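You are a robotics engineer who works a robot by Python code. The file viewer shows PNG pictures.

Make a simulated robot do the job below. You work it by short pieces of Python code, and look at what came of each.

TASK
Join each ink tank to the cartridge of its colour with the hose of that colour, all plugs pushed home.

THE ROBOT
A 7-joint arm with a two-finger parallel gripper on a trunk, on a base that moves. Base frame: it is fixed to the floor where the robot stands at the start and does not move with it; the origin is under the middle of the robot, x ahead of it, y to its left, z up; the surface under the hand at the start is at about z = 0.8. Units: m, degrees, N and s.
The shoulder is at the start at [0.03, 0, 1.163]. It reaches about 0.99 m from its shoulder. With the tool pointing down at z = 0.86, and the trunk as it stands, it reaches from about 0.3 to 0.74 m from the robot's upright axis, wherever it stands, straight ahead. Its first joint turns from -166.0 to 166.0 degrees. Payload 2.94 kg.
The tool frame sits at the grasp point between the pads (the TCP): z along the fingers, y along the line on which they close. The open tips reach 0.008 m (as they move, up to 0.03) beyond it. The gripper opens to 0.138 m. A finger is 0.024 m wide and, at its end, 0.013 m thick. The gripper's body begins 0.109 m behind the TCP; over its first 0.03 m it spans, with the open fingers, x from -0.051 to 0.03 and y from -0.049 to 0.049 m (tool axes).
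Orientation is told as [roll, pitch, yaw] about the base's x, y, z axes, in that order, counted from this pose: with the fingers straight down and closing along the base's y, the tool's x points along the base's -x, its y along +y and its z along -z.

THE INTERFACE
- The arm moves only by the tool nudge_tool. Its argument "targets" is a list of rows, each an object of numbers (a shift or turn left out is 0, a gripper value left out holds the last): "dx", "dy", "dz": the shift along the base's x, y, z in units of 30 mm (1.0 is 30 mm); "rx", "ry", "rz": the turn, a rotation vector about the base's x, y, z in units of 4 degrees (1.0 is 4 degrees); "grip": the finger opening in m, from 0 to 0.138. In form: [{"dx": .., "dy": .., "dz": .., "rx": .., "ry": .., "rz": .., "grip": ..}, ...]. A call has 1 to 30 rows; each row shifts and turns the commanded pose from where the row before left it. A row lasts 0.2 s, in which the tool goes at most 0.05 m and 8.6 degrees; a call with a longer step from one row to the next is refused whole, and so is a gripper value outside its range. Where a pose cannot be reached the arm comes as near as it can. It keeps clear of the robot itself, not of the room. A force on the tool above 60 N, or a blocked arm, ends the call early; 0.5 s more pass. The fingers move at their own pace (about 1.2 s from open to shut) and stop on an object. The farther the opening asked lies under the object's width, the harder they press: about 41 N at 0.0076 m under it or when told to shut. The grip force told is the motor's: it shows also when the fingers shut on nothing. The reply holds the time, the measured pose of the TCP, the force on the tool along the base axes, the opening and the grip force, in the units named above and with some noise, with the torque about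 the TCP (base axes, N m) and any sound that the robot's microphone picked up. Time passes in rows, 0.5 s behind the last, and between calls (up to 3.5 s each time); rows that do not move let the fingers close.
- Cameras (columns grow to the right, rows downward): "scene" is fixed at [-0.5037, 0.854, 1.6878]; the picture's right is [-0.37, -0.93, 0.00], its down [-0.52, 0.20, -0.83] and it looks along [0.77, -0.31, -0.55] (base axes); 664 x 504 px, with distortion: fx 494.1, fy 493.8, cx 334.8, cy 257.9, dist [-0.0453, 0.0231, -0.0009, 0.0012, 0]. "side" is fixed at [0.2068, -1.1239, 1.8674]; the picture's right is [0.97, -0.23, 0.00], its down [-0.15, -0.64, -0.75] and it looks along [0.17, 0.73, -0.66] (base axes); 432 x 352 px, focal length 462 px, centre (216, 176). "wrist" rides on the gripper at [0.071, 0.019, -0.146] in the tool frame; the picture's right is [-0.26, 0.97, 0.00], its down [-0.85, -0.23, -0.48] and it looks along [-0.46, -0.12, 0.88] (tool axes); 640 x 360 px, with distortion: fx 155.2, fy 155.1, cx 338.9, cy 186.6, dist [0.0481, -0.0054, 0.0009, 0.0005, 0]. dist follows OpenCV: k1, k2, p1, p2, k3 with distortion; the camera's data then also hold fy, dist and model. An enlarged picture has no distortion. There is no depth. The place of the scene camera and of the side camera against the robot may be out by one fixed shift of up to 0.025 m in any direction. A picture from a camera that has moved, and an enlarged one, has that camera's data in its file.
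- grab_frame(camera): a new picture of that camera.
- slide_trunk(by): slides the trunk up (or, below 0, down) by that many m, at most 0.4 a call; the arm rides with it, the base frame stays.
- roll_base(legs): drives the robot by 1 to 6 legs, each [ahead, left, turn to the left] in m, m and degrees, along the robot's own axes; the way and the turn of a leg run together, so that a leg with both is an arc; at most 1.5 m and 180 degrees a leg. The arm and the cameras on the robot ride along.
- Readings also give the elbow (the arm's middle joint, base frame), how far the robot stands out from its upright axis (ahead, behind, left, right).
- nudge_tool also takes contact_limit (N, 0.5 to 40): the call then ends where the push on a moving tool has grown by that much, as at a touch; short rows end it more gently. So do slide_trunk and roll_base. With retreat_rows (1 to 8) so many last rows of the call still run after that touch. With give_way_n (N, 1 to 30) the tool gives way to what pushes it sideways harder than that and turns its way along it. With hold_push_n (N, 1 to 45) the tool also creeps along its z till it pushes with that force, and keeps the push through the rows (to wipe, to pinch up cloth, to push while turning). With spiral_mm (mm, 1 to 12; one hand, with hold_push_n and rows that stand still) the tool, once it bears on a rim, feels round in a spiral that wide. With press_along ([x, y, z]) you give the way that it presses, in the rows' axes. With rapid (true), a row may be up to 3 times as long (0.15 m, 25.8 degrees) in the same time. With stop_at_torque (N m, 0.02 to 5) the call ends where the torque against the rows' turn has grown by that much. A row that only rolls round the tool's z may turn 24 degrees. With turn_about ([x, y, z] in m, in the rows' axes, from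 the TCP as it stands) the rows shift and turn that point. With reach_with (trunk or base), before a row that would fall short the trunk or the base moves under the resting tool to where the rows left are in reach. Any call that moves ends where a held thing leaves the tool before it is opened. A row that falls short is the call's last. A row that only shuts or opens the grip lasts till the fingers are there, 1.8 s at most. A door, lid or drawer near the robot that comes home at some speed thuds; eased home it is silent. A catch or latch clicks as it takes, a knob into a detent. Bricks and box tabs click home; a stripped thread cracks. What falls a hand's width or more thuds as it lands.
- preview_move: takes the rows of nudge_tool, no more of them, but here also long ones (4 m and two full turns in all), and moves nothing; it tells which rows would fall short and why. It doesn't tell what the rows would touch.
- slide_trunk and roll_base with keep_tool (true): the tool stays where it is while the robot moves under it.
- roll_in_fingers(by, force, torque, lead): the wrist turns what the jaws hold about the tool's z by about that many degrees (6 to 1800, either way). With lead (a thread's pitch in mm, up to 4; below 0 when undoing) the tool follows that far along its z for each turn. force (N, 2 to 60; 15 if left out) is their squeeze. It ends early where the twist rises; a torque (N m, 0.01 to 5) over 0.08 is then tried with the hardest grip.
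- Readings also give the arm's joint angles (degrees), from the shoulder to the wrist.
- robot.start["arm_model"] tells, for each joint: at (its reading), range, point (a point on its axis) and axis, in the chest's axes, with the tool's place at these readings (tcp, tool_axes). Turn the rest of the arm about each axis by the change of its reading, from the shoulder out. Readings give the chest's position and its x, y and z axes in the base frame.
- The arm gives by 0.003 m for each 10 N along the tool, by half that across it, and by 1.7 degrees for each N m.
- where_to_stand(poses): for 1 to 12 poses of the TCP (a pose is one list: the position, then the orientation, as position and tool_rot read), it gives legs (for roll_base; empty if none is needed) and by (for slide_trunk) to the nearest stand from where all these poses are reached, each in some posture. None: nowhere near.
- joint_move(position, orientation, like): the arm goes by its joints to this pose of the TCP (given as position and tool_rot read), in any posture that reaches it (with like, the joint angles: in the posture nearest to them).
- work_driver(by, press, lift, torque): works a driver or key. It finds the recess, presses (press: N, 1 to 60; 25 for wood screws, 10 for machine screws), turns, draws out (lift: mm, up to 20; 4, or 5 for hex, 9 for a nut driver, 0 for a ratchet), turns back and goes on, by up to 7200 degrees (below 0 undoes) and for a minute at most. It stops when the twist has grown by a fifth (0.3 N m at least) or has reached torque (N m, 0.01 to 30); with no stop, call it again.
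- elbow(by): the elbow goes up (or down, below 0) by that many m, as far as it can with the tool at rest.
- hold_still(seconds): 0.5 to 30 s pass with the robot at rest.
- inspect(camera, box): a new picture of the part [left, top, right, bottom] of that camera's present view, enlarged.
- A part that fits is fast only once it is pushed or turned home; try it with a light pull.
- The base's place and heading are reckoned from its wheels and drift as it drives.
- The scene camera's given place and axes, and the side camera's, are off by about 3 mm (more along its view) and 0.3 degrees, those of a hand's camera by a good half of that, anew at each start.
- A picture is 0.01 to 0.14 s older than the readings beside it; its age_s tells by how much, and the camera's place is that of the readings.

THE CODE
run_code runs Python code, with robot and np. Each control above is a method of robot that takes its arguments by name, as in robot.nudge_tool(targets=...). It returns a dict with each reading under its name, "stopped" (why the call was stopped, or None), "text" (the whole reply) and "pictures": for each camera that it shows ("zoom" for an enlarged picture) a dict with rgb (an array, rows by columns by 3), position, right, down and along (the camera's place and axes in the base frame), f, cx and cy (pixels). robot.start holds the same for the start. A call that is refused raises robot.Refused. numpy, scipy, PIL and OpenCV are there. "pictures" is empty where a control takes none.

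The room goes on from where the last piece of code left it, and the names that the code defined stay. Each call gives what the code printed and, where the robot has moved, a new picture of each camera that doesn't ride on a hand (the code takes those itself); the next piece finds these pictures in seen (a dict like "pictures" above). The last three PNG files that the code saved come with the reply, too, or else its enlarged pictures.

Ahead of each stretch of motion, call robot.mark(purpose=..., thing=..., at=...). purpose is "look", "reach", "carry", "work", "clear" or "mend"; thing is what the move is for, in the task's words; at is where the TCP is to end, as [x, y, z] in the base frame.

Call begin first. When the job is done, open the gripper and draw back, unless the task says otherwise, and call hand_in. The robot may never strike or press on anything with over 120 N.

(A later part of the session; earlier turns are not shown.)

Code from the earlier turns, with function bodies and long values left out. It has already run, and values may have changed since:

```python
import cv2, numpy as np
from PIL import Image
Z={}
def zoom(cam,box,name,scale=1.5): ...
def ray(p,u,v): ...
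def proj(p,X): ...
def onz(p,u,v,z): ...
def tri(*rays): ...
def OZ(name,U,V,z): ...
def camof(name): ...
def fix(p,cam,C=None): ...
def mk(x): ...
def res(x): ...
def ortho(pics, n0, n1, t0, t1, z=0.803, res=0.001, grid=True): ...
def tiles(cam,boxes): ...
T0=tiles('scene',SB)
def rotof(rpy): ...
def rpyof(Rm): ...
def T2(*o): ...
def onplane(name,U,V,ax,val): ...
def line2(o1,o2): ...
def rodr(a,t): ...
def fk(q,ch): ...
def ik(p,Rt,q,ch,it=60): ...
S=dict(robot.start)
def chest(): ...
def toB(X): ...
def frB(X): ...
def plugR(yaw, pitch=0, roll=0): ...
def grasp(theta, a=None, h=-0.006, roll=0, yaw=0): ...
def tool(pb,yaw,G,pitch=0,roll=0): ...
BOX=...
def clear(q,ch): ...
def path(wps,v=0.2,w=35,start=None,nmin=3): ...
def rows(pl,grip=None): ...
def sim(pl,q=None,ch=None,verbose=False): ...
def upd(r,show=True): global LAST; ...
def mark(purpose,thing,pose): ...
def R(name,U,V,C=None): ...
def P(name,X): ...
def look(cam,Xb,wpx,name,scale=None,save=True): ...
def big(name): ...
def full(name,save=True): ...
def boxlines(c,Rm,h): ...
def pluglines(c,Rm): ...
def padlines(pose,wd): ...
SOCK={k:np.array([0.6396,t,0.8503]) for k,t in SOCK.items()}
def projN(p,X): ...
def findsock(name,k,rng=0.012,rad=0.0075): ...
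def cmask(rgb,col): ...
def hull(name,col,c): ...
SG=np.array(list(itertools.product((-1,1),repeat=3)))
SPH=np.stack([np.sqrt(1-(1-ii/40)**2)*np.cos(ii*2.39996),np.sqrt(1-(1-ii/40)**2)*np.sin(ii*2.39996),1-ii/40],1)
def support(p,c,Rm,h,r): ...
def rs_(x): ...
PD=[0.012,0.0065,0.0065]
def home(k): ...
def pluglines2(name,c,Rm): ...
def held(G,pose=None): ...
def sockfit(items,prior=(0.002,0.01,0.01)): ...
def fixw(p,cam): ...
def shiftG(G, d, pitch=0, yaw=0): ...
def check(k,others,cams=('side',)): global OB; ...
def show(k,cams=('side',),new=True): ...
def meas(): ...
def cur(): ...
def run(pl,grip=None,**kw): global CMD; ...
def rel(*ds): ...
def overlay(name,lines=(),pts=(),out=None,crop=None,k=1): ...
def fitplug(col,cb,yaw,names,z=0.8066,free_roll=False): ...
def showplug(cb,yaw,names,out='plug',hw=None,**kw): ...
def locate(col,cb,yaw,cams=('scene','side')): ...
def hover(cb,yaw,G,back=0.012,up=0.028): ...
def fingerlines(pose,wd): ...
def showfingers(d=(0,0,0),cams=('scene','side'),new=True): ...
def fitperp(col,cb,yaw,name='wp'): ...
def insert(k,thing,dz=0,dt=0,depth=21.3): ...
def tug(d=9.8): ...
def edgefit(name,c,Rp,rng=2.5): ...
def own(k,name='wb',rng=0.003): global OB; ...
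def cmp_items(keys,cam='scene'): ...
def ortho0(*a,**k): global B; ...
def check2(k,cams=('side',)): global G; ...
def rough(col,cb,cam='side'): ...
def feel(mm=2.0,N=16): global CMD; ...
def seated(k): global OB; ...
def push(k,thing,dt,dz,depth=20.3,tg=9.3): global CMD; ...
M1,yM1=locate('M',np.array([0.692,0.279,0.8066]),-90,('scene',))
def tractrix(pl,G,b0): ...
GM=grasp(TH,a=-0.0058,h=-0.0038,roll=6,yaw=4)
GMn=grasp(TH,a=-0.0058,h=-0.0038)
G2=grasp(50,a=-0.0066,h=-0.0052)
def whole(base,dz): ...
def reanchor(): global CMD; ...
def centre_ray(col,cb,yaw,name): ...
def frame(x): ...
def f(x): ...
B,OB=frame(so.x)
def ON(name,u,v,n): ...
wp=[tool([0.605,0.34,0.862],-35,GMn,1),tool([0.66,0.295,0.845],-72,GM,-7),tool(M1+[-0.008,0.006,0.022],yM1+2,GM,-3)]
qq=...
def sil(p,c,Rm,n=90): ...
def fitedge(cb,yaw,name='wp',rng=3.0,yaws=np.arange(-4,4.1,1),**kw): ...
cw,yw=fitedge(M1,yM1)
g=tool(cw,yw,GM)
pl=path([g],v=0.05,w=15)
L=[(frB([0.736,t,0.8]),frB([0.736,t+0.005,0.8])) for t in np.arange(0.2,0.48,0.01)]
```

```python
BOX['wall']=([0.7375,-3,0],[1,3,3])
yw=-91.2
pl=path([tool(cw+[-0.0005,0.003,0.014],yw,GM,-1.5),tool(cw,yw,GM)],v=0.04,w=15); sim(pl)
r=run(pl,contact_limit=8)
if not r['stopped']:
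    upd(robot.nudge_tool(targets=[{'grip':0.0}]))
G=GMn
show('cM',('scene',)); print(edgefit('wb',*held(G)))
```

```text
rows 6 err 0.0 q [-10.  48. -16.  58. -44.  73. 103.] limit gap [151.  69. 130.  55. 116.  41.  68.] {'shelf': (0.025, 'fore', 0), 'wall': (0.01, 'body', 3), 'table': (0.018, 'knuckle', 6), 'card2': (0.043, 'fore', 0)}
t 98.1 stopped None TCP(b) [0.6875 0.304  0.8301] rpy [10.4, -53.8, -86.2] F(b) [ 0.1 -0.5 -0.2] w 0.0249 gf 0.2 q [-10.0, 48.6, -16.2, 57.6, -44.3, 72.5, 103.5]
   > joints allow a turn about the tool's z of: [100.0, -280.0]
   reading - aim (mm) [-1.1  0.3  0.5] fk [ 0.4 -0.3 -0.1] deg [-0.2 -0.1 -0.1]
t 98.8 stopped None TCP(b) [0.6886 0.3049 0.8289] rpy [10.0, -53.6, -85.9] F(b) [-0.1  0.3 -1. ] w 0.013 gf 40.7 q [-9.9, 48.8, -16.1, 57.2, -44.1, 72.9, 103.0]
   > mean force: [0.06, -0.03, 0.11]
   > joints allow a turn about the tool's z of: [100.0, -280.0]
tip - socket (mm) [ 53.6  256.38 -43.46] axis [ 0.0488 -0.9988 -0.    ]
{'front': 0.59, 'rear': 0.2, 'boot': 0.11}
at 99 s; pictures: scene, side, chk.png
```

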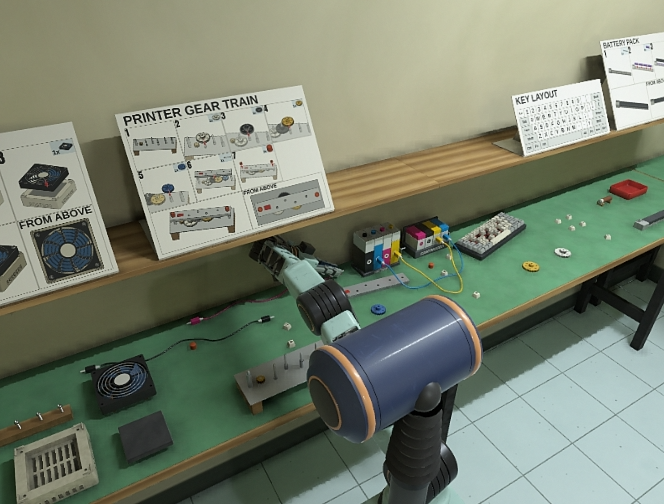

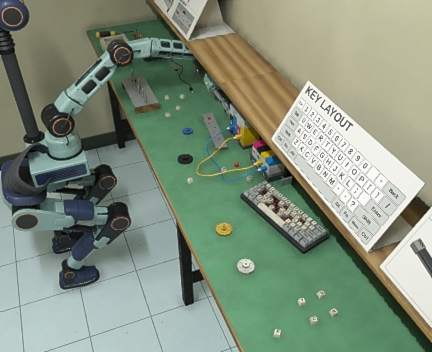

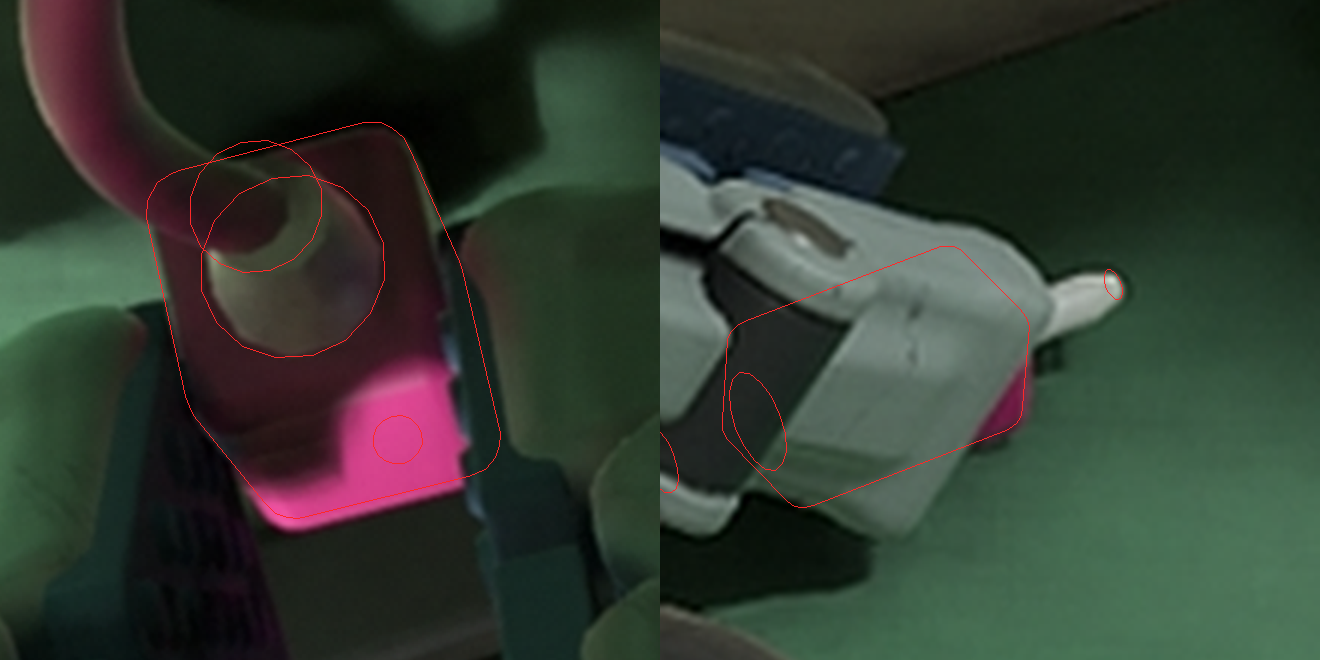

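```python
def drawmap(tracks,n0=0.3,n1=0.76,t0=-0.1,t1=0.82,res=0.0008,pics=None,name='map'):
    im=ortho0(pics or T0,n0,n1,t0,t1,z=0.803,res=res).copy()
    for tr,col in tracks:
        pts=np.array([[(t1-t)/res,(n1-n)/res] for n,t in tr]).astype(np.int32); cv2.polylines(im,[pts],False,col,1)
        for p in pts: cv2.circle(im,tuple(map(int,p)),2,col,-1)
    Image.fromarray(im).save(name+'.png')
h2=home('cM')
wpA=[tool([0.678,0.284,0.86],-84,G,-11),tool([0.60,0.235,0.955],-79,G,-28),tool([0.52,0.175,0.975],-74,G,-29),tool([0.43,0.17,1.01],-68,G,-24),tool([0.375,0.145,1.05],-62,G,-16)]
wpB=[tool([0.45,0.04,1.005],-38,G,-5),tool([0.565,0.002,0.90],-4,G),tool(h2-[0.025,0,0],0,G),tool(h2,0,G)]
plA=path(wpA,v=0.14,w=30); q=sim(plA); plB=path(wpB,start=plA[-1],v=0.14,w=30); sim(plB,q)
tr=tractrix(plA+plB,G,[0.695,0.708]); print(tr[len(plA)-1],tr[-1])
drawmap([(tr,(255,255,0)),([toB(held(G,p)[0])[:2] for p in plA+plB],(255,0,0))])
```

```text
rows 19 err 0.0 q [-30. -32. -34. 122. -87.  63.  84.] limit gap [133.  52. 110.  21.  68.  39.  49.] {'shelf': (0.028, 'fore', 4), 'wall': (0.01, 'body', 0), 'table': (0.018, 'knuckle', 0), 'card2': (0.045, 'wrist', 9)}
rows 17 err 0.0 q [-95. -75. -79.  61. -61.  57. -25.] limit gap [69.  9. 68. 25. 77. 52. 88.] {'cart': (0.03, 'knuckle', 17)}
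[0.553, 0.39] [0.533, 0.358]
at 99 s; pictures: map.png
```

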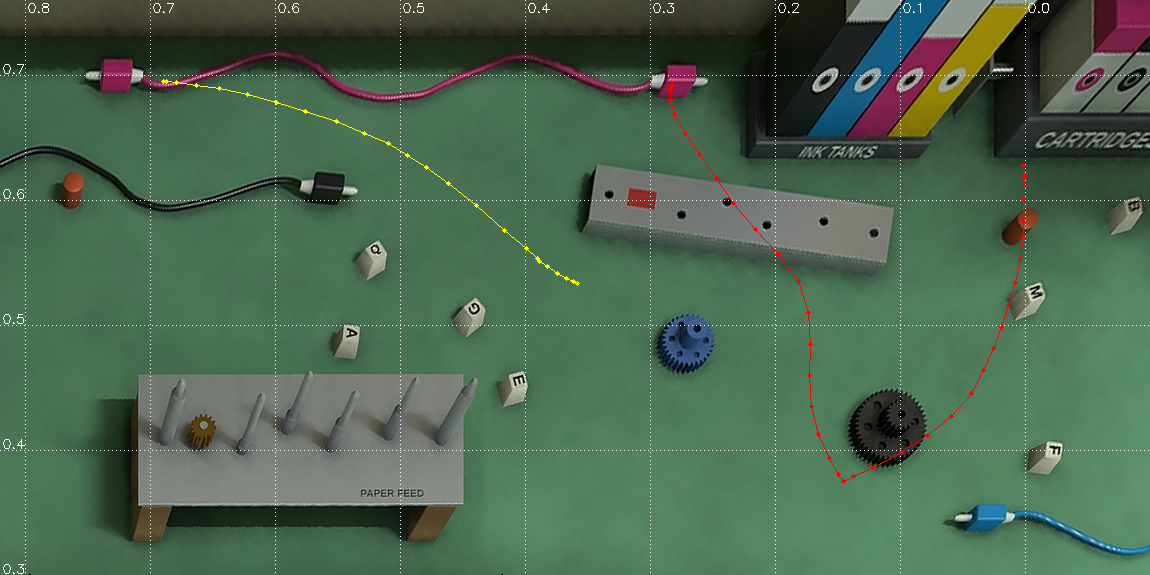

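```python
mark('carry','magenta hose plug to magenta cartridge',tool(h2,0,G))
txt=robot.preview_move(targets=rows(plA))['text']; print(txt)
run(plA); print(toB(S['elbow']))
look('scene',[0.54,0.38,0.83],170,'s9'); look('side',[0.52,0.28,0.85],110,'d9')
print(edgefit(*(look('wrist',toB(held(G)[0]),106,'wb',save=False) and 'wb',)+held(G)))
```

```text
every row is in reach
t 103.0 stopped None TCP(b) [0.3607 0.1697 1.0657] rpy [0.8, -70.0, -53.3] F(b) [ 0.6 -0.7 -0.4] w 0.013 gf 40.8 q [-28.1, -31.5, -33.4, 121.7, -86.4, 62.2, 84.6]
   > joints allow a turn about the tool's z of: [90.0, -250.0]
   reading - aim (mm) [-1.3  0.3 -0.2] fk [ 0.2  0.8 -0.7] deg [ 0.1 -0.2 -0.1]
[-0.1082  0.4067  1.1543]
{'front': 0.56, 'rear': 0.56, 'boot': 0.17}
at 103 s; pictures: scene, side, s9.png, d9.png
```

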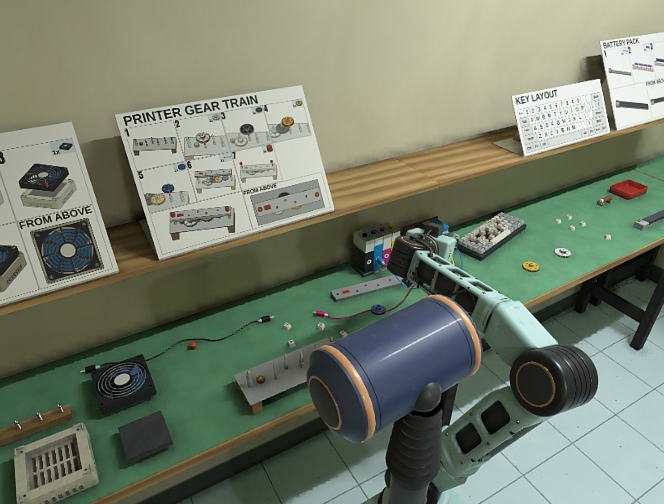

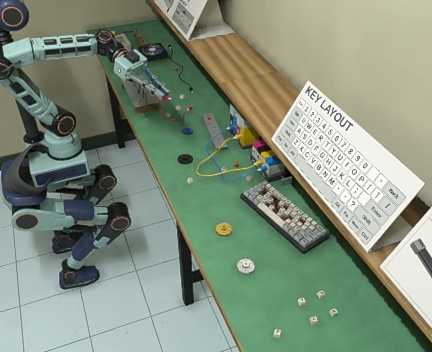

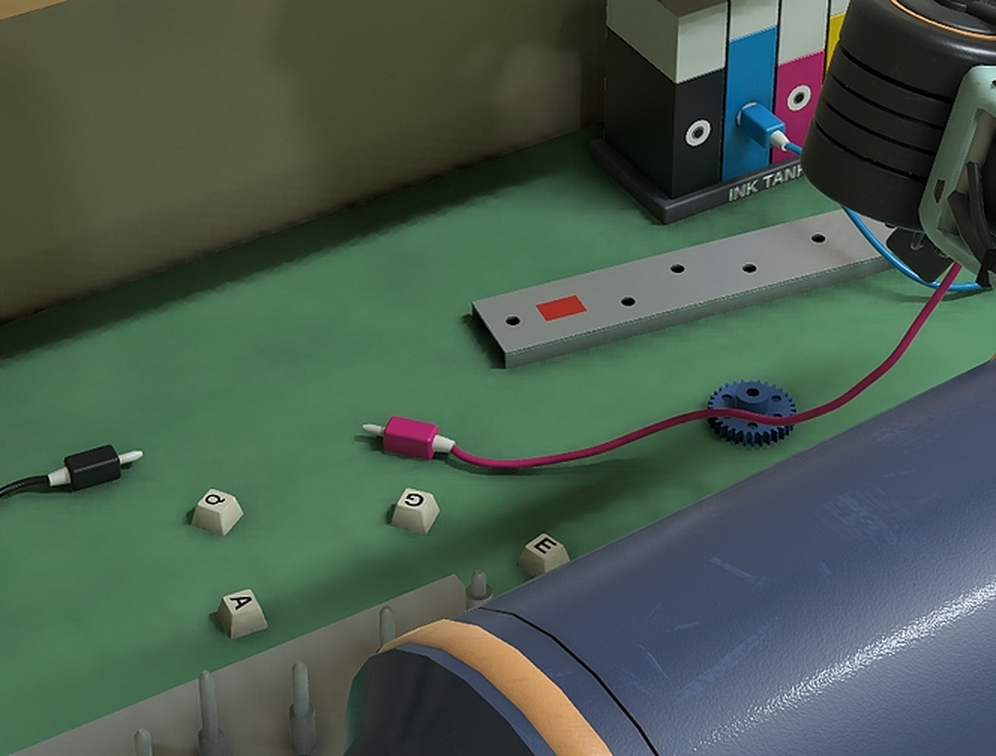

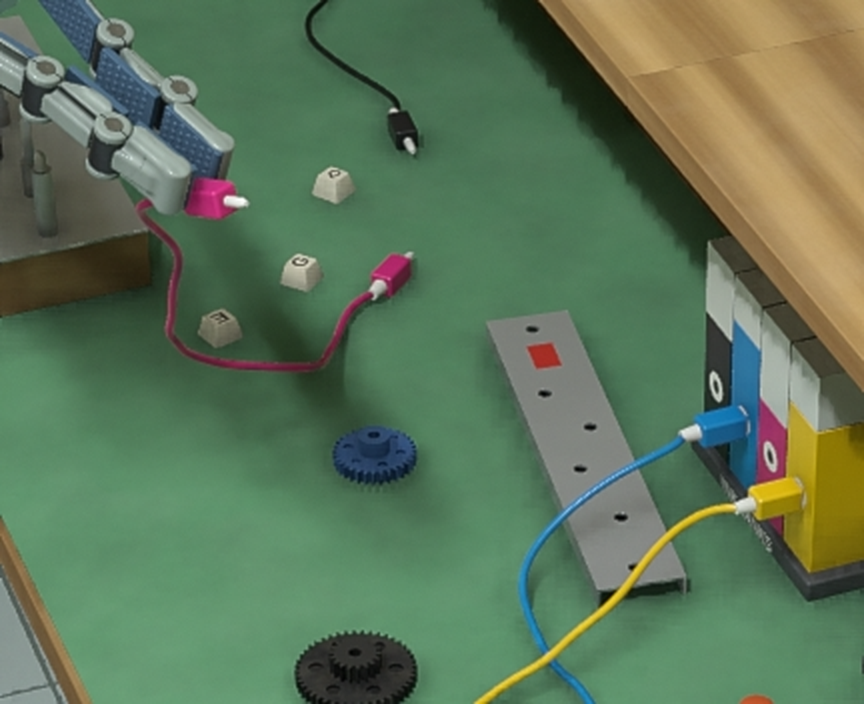

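```python
G=shiftG(GMn,[0,0,0.0004],pitch=-0.5)
b=toB(OZ('s9',450,446,0.8066+OB[2])); print(b)
wpB=[tool([0.49,0.11,1.015],-42,G,-7),tool([0.57,0.025,0.935],-12,G,-1),tool(h2+[-0.036,0,0.012],0,G),tool(h2+[-0.025,0,0],0,G),tool(h2-[0.0175,0,0],0,G)]
plB=path(wpB,v=0.13,w=30); q=sim(plB); print(tractrix(plB,G,b[:2])[::2])
txt=robot.preview_move(targets=rows(plB+[tool(h2+[0.01,0,0],0,G)]))['text']; print(txt)
q=sim(path([tool(h2,0,G)],start=plB[-1]),q)
sim(path([tool(h2+[-0.022,0,0.028],0,GMn),tool([0.575,0.12,0.89],15,G2),tool([0.54,0.32,0.855],50,G2),hover([0.535,0.375,0.807],60,G2,up=0.02),tool([0.535,0.375,0.807],60,G2)],start=tool(h2,0,G)),q)
if txt.startswith('every'):
    run(plB); print(toB(S['elbow']))
    check2('cM'); look('side',[0.52,0.2,0.83],130,'d9')
```

```text
[0.5344 0.41   0.8066]
rows 17 err 0.0 q [-91. -73. -82.  64. -56.  55. -26.] limit gap [73. 11. 65. 25. 78. 53. 88.] {'cart': (0.047, 'knuckle', 17)}
[[0.532, 0.407], [0.532, 0.407], [0.532, 0.407], [0.532, 0.407], [0.532, 0.407], [0.532, 0.399], [0.532, 0.38], [0.532, 0.37], [0.532, 0.368]]
every row is in reach
rows 3 err 0.0 q [-95. -73. -83.  60. -57.  55. -27.] limit gap [ 69.  11.  64.  58. 107.  60. 145.] {'cart': (0.03, 'knuckle', 3)}
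rows 14 err 0.0 q [-95. -82. -72.  93. -43.  74. -49.] limit gap [ 69.   2.  64.  54. 107.  38. 123.] {'table': (0.022, 'knuckle', 14), 'cart': (0.03, 'knuckle', 0)}
t 107.3 stopped None TCP(b) [0.5871 0.0008 0.8724] rpy [0.0, -53.5, 9.4] F(b) [0.7 0.2 0.4] w 0.013 gf 41.2 q [-91.5, -72.7, -82.4, 64.0, -56.1, 54.5, -25.9]
   > joints allow a turn about the tool's z of: [240.0, -150.0]
   reading - aim (mm) [-1.  -0.  -0.6] fk [ 0.8 -0.3  0. ] deg [-0.  -0.  -0.1]
[0.0648 0.1574 0.9429]
own ring [-3.   0.6] 3.3
{'front': -0.1, 'rear': 0.05, 'boot': -0.16}
tip - socket (mm) [-5.   3.  -0.6] axis [ 1.  0. -0.]
at 107 s; pictures: scene, side, chk.png, d9.png
```

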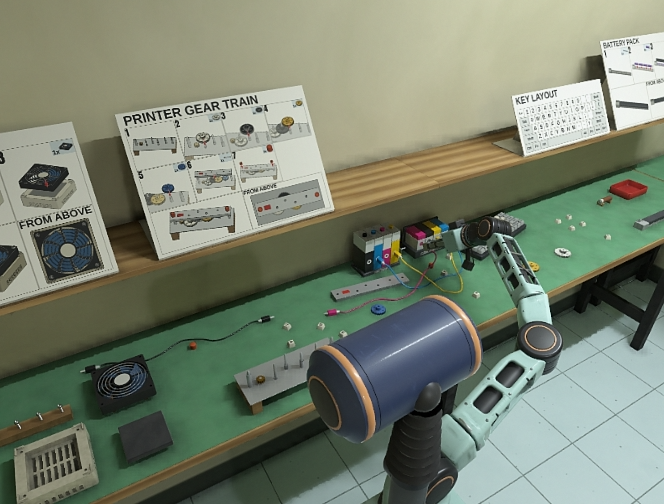

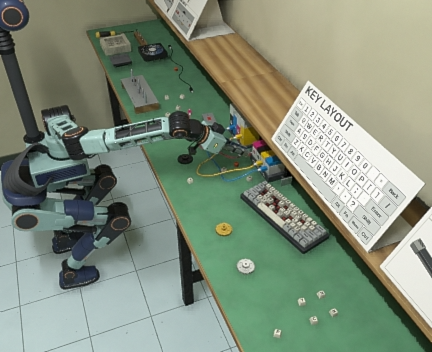

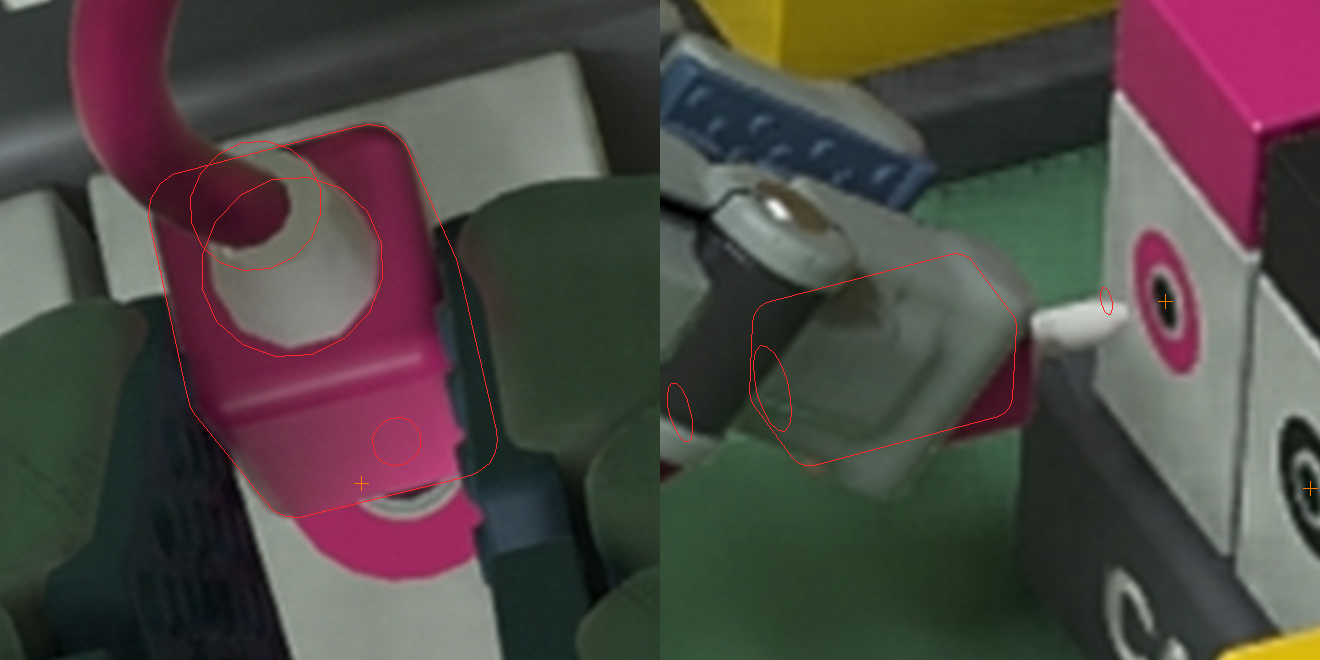

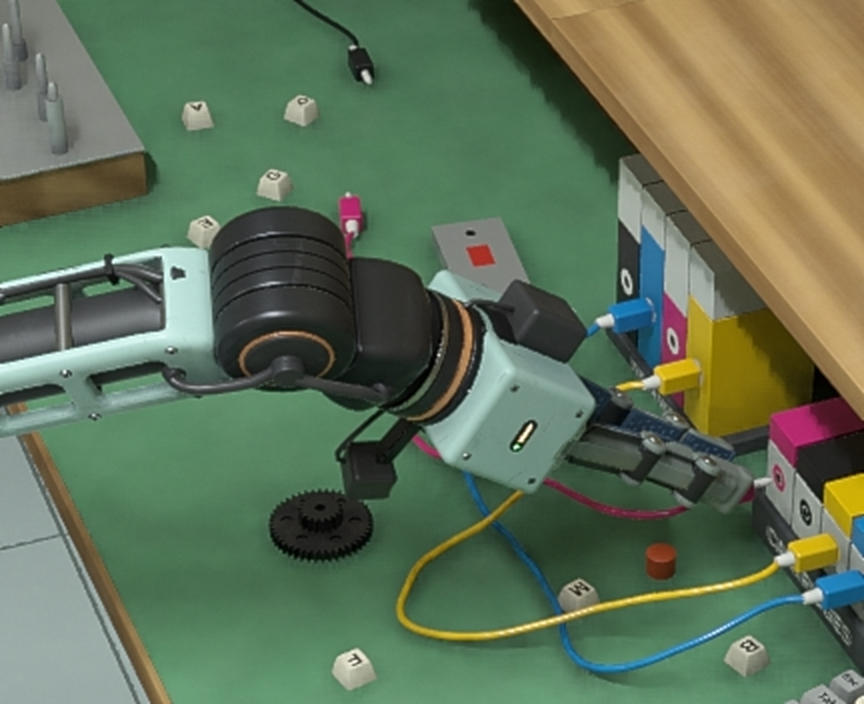

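```python
OB=OB-B@np.array([0,-0.003,0.0006])
def handmask(name):
    p=fixw(Z[name],'wrist'); t,Rt=Z[name]['tcp']; m=np.zeros(p['rgb'].shape[:2],np.uint8); c,Rp=held(G,Z[name]['tcp'])
    cv2.fillConvexPoly(m,sil(p,c,Rp)[0].astype(np.int32),1)
    for s in(-1,1):
        for cen,hh in(([0,s*0.013,-0.01],[0.012,0.0075,0.039]),([0,s*0.021,-0.03],[0.015,0.009,0.03])):
            cv2.fillConvexPoly(m,cv2.convexHull(projN(p,(SG*np.array(hh)+cen)@Rt.T+t).astype(np.int32)),1)
    return cv2.dilate(m,np.ones((5,5),np.uint8))
def own(k,name='wb',rng=0.004):
    global OB
    p=fixw(Z[name],'wrist'); im=cv2.GaussianBlur(np.log(p['rgb'].astype(np.float32)+12),(0,0),0.8); free=(1-handmask(name)).astype(np.float32)[...,None]
    gx=cv2.Sobel(im,-1,1,0)*free; gy=cv2.Sobel(im,-1,0,1)*free
    X=[];N=[]
    for rad,n in((0.0074,90),(0.0036,30),(0.0028,24)):
        th=np.linspace(0,2*np.pi,n,endpoint=False); u=np.stack([0*th,np.cos(th),np.sin(th)],1); X.append(u*rad); N.append(u)
    X=np.vstack(X);N=np.vstack(N); W=lambda Y:projN(p,(SOCK[k]+Y)@B.T+OB); nr=W(X+N*1e-4)-W(X); nr/=np.linalg.norm(nr,axis=1)[:,None]
    g=np.arange(-rng,rng+1e-6,1e-4); T,H=np.meshgrid(g,g); D=np.stack([0*T,T,H],-1).reshape(-1,1,3); uv=(W(X[None]+D)-0.5).astype(np.float32)
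    a=cv2.remap(gx,uv[...,0],uv[...,1],1); b=cv2.remap(gy,uv[...,0],uv[...,1],1)
    m=np.linalg.norm(a*nr[None,:,0,None]+b*nr[None,:,1,None],axis=2)-np.linalg.norm(a*nr[None,:,1,None]-b*nr[None,:,0,None],axis=2)
    s=np.sqrt(np.maximum(m-0.15,0)).sum(1); off=D[s.argmax(),0]; print('own ring',(off[1:]*1e3).round(1),round(float(s.max()),1)); OB=OB+B@off
def show(k,cams=('side',),new=True):
    c,Rp=held(G); print('tip - socket (mm)',((toB(c+Rp[:,0]*0.0245)-SOCK[k])*1e3).round(2),'axis',B.T@Rp[:,0])
    ims=[]; ring=[frB(SOCK[k]+[0,0.0074*np.cos(t),0.0074*np.sin(t)]) for t in np.linspace(0,2*np.pi,48)]; ring=list(zip(ring[:-1:2],ring[1::2]))
    for cam in ('wrist',)+tuple(cams):
        nm={'wrist':'wb','side':'db','scene':'sb'}[cam]
        if new: look(cam,toB(c),{'wrist':106,'side':72,'scene':110}[cam],nm,scale=2,save=False)
        u,v=P(nm,c+Rp[:,0]*(0 if cam=='wrist' else 0.012)); hw=165 if cam=='wrist' else 110
        ims.append(np.array(overlay(nm,pluglines2(nm,c,Rp)+ring,[frB(s) for s in SOCK.values()],out='/tmp/x',crop=[int(u)-hw,int(v)-hw,int(u)+hw,int(v)+hw],k=2 if cam=='wrist' else 3)))
    Image.fromarray(np.hstack(ims)).save('chk.png')
LC=(60,255,60)
own('cM'); show('cM',('side',),new=False)
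```

```text
own ring [-0.1 -0.2] 28.7
tip - socket (mm) [-5.   0.1  0.2] axis [ 1.  0. -0.]
at 107 s; pictures: chk.png
```

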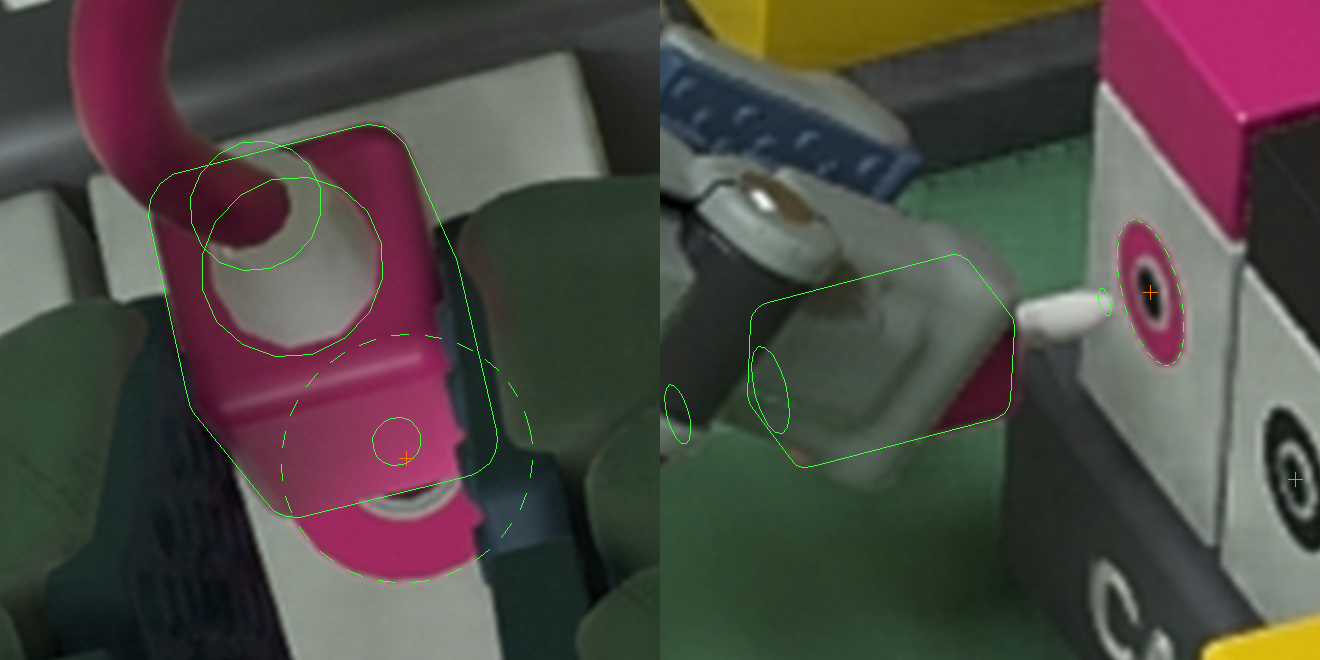

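```python
OB=OB+B@np.array([-0.0008,0,0.0002])
r=push('cM','magenta hose plug into magenta cartridge',0,0.25)
show('cM',('side','scene'))
M2,yM2=locate('M',toB(OZ('d9',350,212,0.8066+OB[2])),75)
```

```text
t 108.8 stopped None TCP(b) [0.5954 0.0012 0.8724] rpy [0.3, -53.3, 9.2] F(b) [-0.9  0.1 -2.1] w 0.013 gf 40.7 q [-93.0, -72.6, -82.8, 62.3, -56.2, 54.9, -26.0]
   > joints allow a turn about the tool's z of: [240.0, -150.0]
   reading - aim (mm) [-2.2  0.3 -0.9] fk [-0.5 -0.5 -0.9] deg [ 0.2  0.2 -0.1]
t 110.0 stopped None TCP(b) [ 0.6058 -0.0006  0.8737] rpy [0.5, -52.7, 9.2] F(b) [-15.2   2.5  -3.3] w 0.013 gf 40.9 q [-95.7, -72.5, -83.3, 58.8, -56.1, 56.2, -26.8]
   > joints allow a turn about the tool's z of: [230.0, -150.0]
   > heard: snap
   reading - aim (mm) [-7.6 -1.5  0.4] fk [-6.7 -1.3  0.3] deg [0.3 0.8 0.1]
[0.01, 0.4, 0.21]
t 110.8 stopped None TCP(b) [0.6066 0.0004 0.8729] rpy [0.0, -53.6, 9.3] F(b) [ 2.6 -1.8 -2.5] w 0.013 gf 40.4 q [-94.5, -73.4, -81.9, 61.0, -58.0, 55.1, -25.6]
   > joints allow a turn about the tool's z of: [230.0, -150.0]
   reading - aim (mm) [ 2.5 -0.5 -0.4] fk [ 1.8  1.3 -1.3] deg [-0.  -0.1 -0.2]
tip - socket (mm) [11.    0.1   0.25] axis [ 1.  0. -0.]
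plug [0.5352 0.3862 0.8066] yaw 75.2 res 4.65
at 111 s; pictures: scene, side, chk.png, plug.png
```

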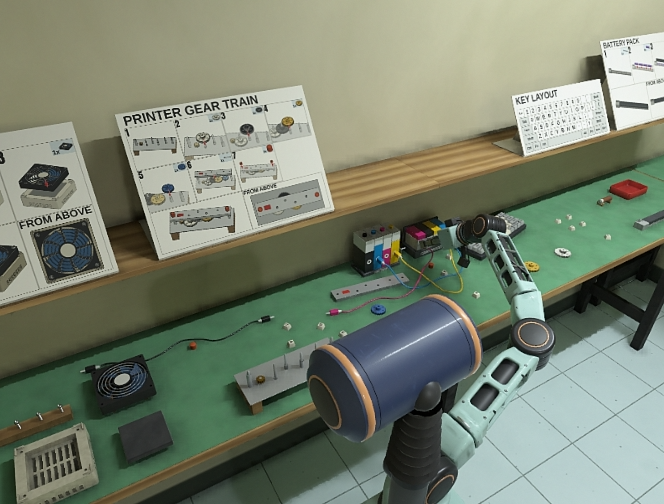

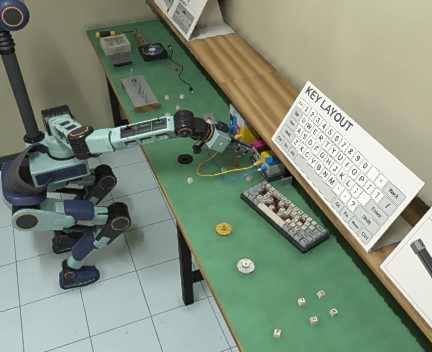

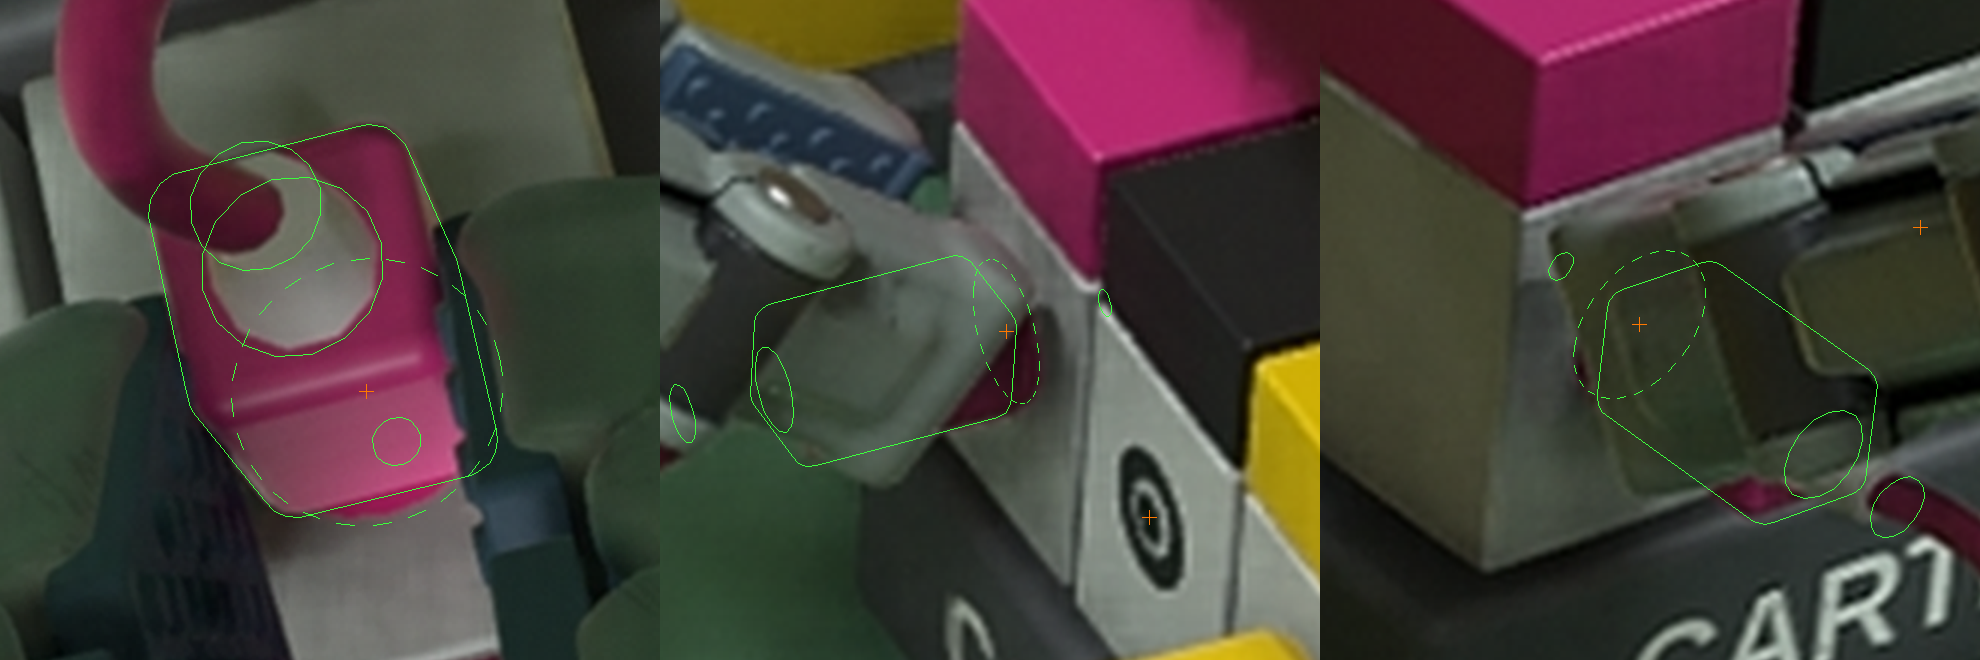

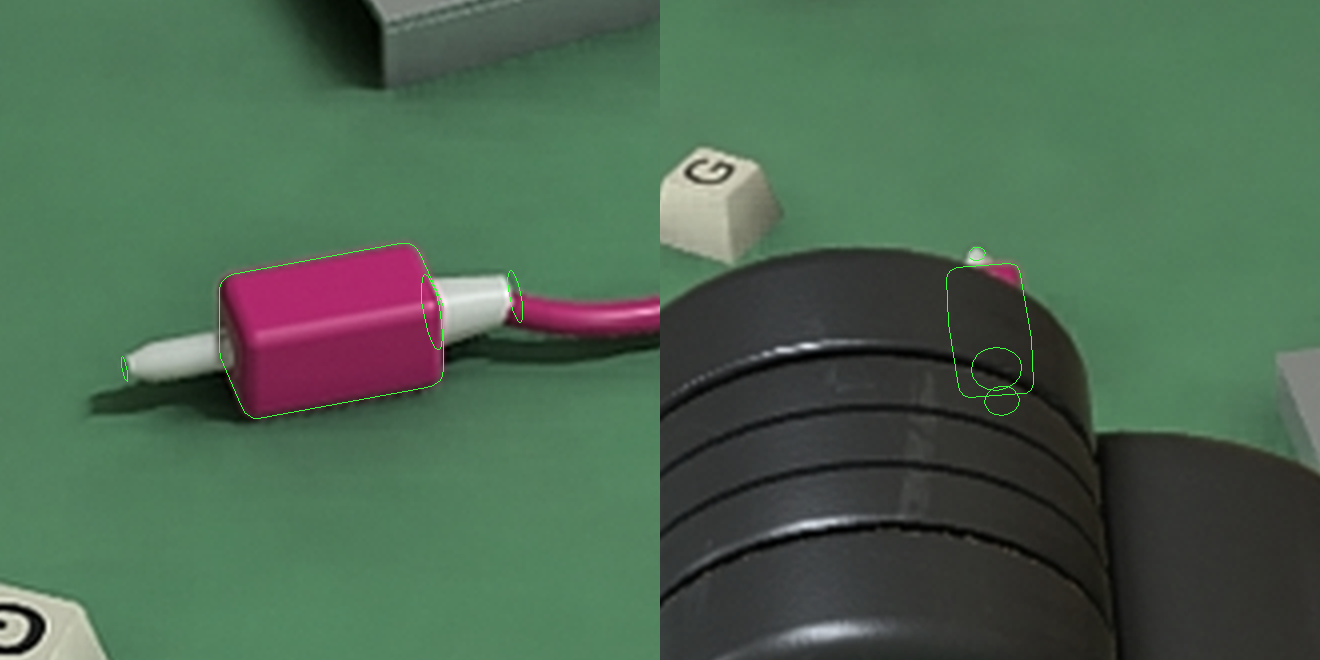

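```python
M2,yM2=fitplug('M',M2,yM2,['sp'])
G2=grasp(48,a=-0.007,h=-0.0051)
h2=home('cM')
wp=[tool(h2+[-0.022,0,0.028],0,GMn),tool([0.575,0.12,0.895],18,G2),tool([0.54,0.33,0.855],60,G2),hover(M2,yM2,G2,up=0.022,back=0.008)]
pl=path(wp,v=0.22,w=40); q=sim(pl)
txt=robot.preview_move(targets=rows(pl+[tool(M2,yM2,G2)]))['text']; print(txt)
if txt.startswith('every'):
    mark('clear','magenta hose plug',wp[0])
    upd(robot.nudge_tool(targets=[{'grip':0.027}]))
    mark('reach','second plug of magenta hose',tool(M2,yM2,G2))
    run(pl); print(toB(S['elbow']))
    look('wrist',M2,106,'wp',save=False); look('scene',M2,110,'sp',scale=2,save=False)
    cw,yw=fitedge(M2,yM2)
    showplug(cw,yw,['wp','sp']); look('scene',[0.53,0.13,0.83],170,'s9')
```

```text
plug [0.5353 0.3861 0.8065] yaw 75.0 res 0.31
rows 13 err 0.0 q [-105.  -80.  -70.   77.  -40.   90.  -61.] limit gap [ 59.   4.  65.  58. 106.  25. 111.] {'shelf': (0.037, 'wrist', 13), 'table': (0.045, 'knuckle', 13), 'cart': (0.031, 'knuckle', 0)}
every row is in reach
t 112.4 stopped None TCP(b) [0.6066 0.0004 0.8731] rpy [-0.1, -53.6, 9.3] F(b) [-0.  -0.2  0.1] w 0.0269 gf 0.0 q [-94.7, -73.4, -81.9, 60.6, -57.9, 55.3, -25.7]
   > mean force: [0.03, 0.17, -0.04]
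   > joints allow a turn about the tool's z of: [230.0, -150.0]
t 115.5 stopped None TCP(b) [0.5255 0.3583 0.8513] rpy [-0.1, -47.8, 84.4] F(b) [-0.2 -0.4 -0.6] w 0.0269 gf 0.0 q [-102.4, -70.6, -82.0, 77.7, -27.4, 84.5, -69.0]
   > joints allow a turn about the tool's z of: [280.0, -110.0]
   reading - aim (mm) [-2.4 -0.2 -0.4] fk [-2.3 -0.7 -0. ] deg [-0.2 -0.  -0.2]
[0.1342 0.1766 0.9556]
shift mm [ 2.8 -1.2 -0.1] dyaw 1.0 score 1.39
at 115 s; pictures: scene, side, plug.png, s9.png
```

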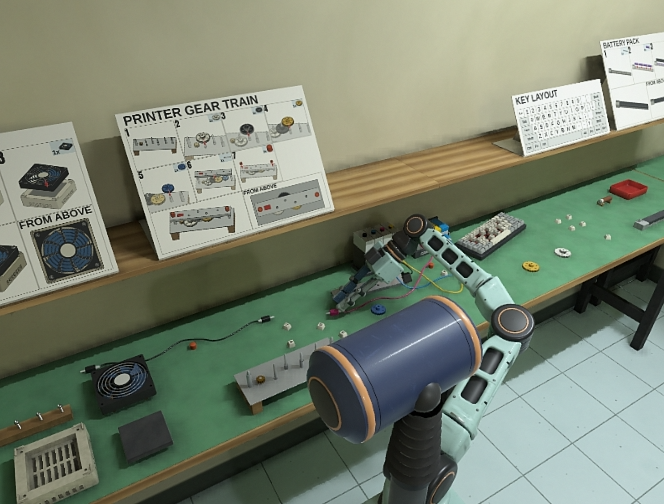

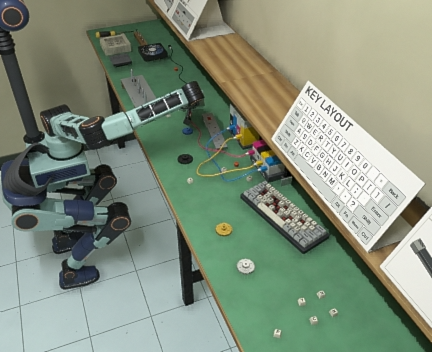

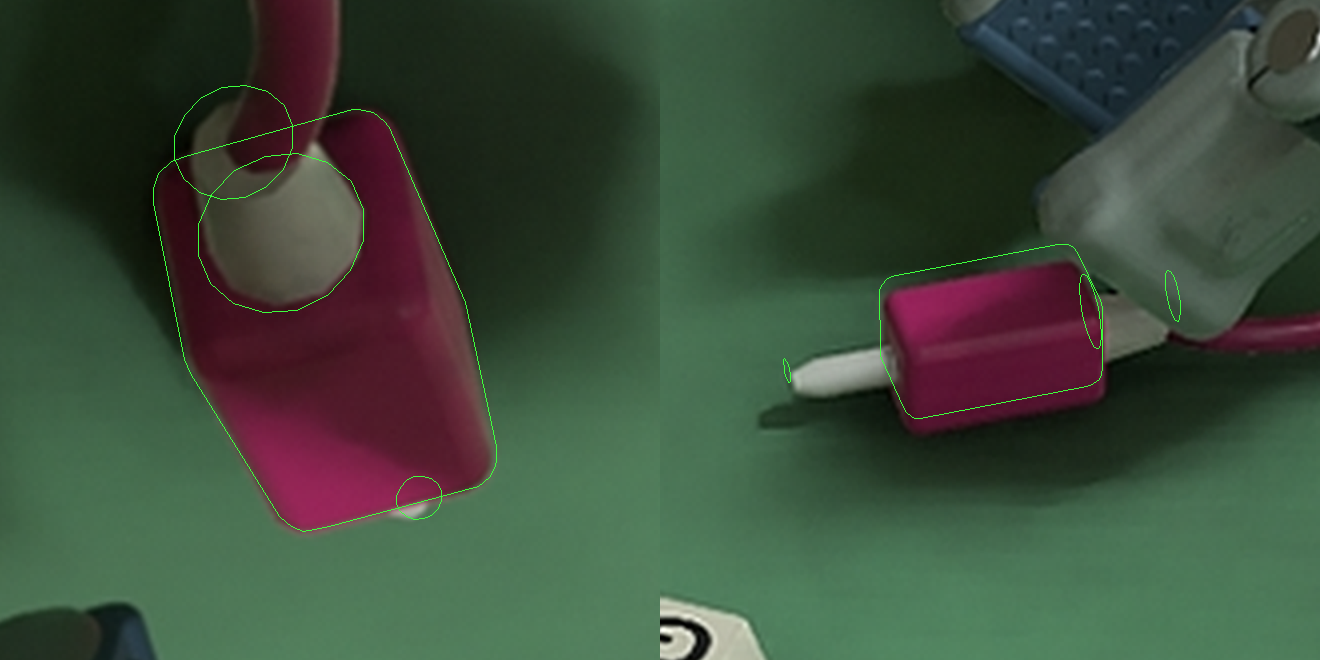

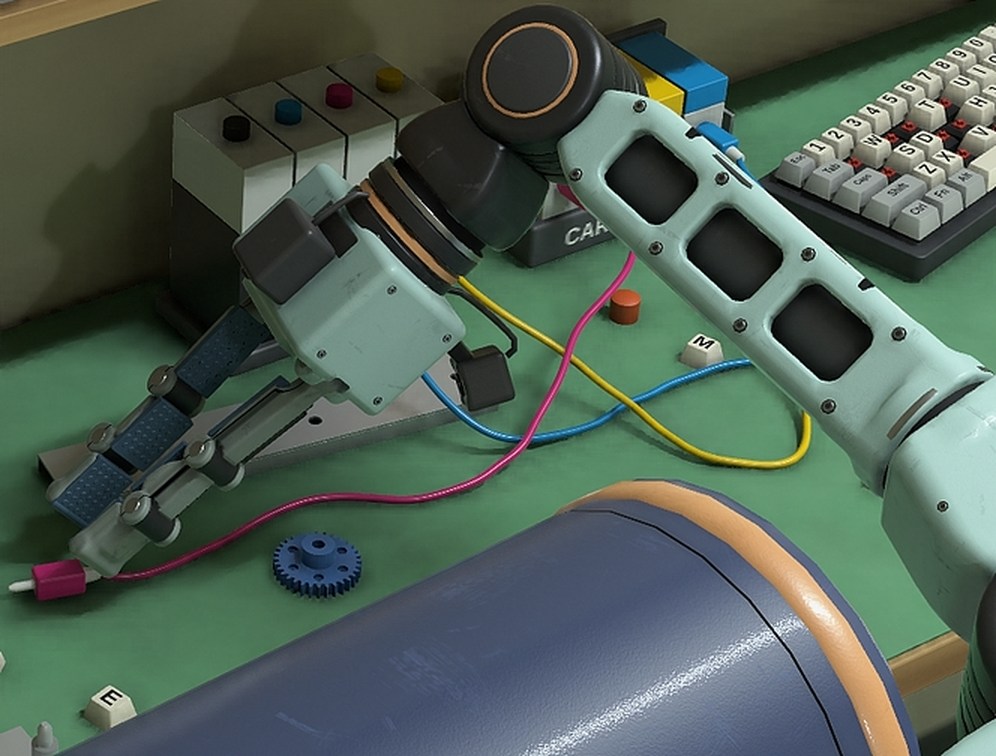

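```python
G=G2
r=run(path([tool(cw+[0,-0.002,0.013],75,G),tool(cw,75,G)],v=0.06))
upd(robot.nudge_tool(targets=[{'grip':0.0}]))
c,Rp=held(G); look('wrist',toB(c),106,'wb',save=False); e=edgefit('wb',c,Rp); print(e)
h=home('tM')
if 0.0125<S['width']<0.0142:
    G=shiftG(G,[0,0,np.median(list(e.values()))*1e-3])
    mark('carry','second plug of magenta hose to magenta ink tank',tool(h,0,G))
    pl=path([tool([0.54,0.36,0.87],58,G,-2),tool([0.565,0.225,0.92],22,G),tool([0.587,0.147,0.89],2,G),tool(h+[-0.032,0,0.004],0,G),tool(h+[-0.025,0,0],0,G),tool(h+[-0.017,0,0],0,G)],v=0.13,w=35); q=sim(pl)
    txt=robot.preview_move(targets=rows(pl))['text']; print(txt)
    if txt.startswith('every'):
        run(pl)
        check2('tM')
        look('scene',[0.52,0.1,0.82],170,'s5')
```

```text
t 116.8 stopped None TCP(b) [0.5322 0.3629 0.8288] rpy [0.0, -47.9, 84.2] F(b) [ 0.6 -0.2 -0.7] w 0.0269 gf 0.1 q [-102.5, -69.6, -86.3, 79.7, -25.3, 80.7, -71.7]
   > joints allow a turn about the tool's z of: [280.0, -110.0]
   reading - aim (mm) [-0.6 -2.2 -0.8] fk [-1.1 -0.2  0.2] deg [-0.1  0.  -0.3]
t 117.5 stopped None TCP(b) [0.5322 0.3629 0.8287] rpy [0.0, -47.9, 84.2] F(b) [-0.6 -0.1 -0.2] w 0.0134 gf 40.2 q [-102.5, -69.6, -86.3, 79.7, -25.3, 80.7, -71.6]
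   > mean force: [0.04, -0.17, -0.37]
   > joints allow a turn about the tool's z of: [280.0, -110.0]
{'front': 0.2, 'rear': 0.2, 'boot': 0.08}
rows 16 err 0.0 q [ -88.  -45. -103.   88.  -29.   36.  -21.] limit gap [ 61.  14.  44.  57. 135.  34. 100.] {'shelf': (0.044, 'wrist', 1), 'table': (0.023, 'knuckle', 0), 'tanks': (0.044, 'knuckle', 16)}
every row is in reach
t 121.2 stopped None TCP(b) [0.5889 0.1362 0.8741] rpy [-0.1, -47.8, 9.7] F(b) [-0.4 -0.7 -0.2] w 0.0134 gf 41.6 q [-88.3, -45.4, -102.9, 87.6, -28.8, 36.5, -21.3]
   > joints allow a turn about the tool's z of: [230.0, -170.0]
   reading - aim (mm) [-1.2 -0.8  0.8] fk [-0.4 -0.3  0.9] deg [-0.1  0.2  0.1]
own ring [-0.3 -0.3] 48.9
{'front': 0.14, 'rear': 0.32, 'boot': -0.1}
tip - socket (mm) [-4.5  0.3  0.3] axis [ 1. -0. -0.]
at 121 s; pictures: scene, side, chk.png, s5.png
```

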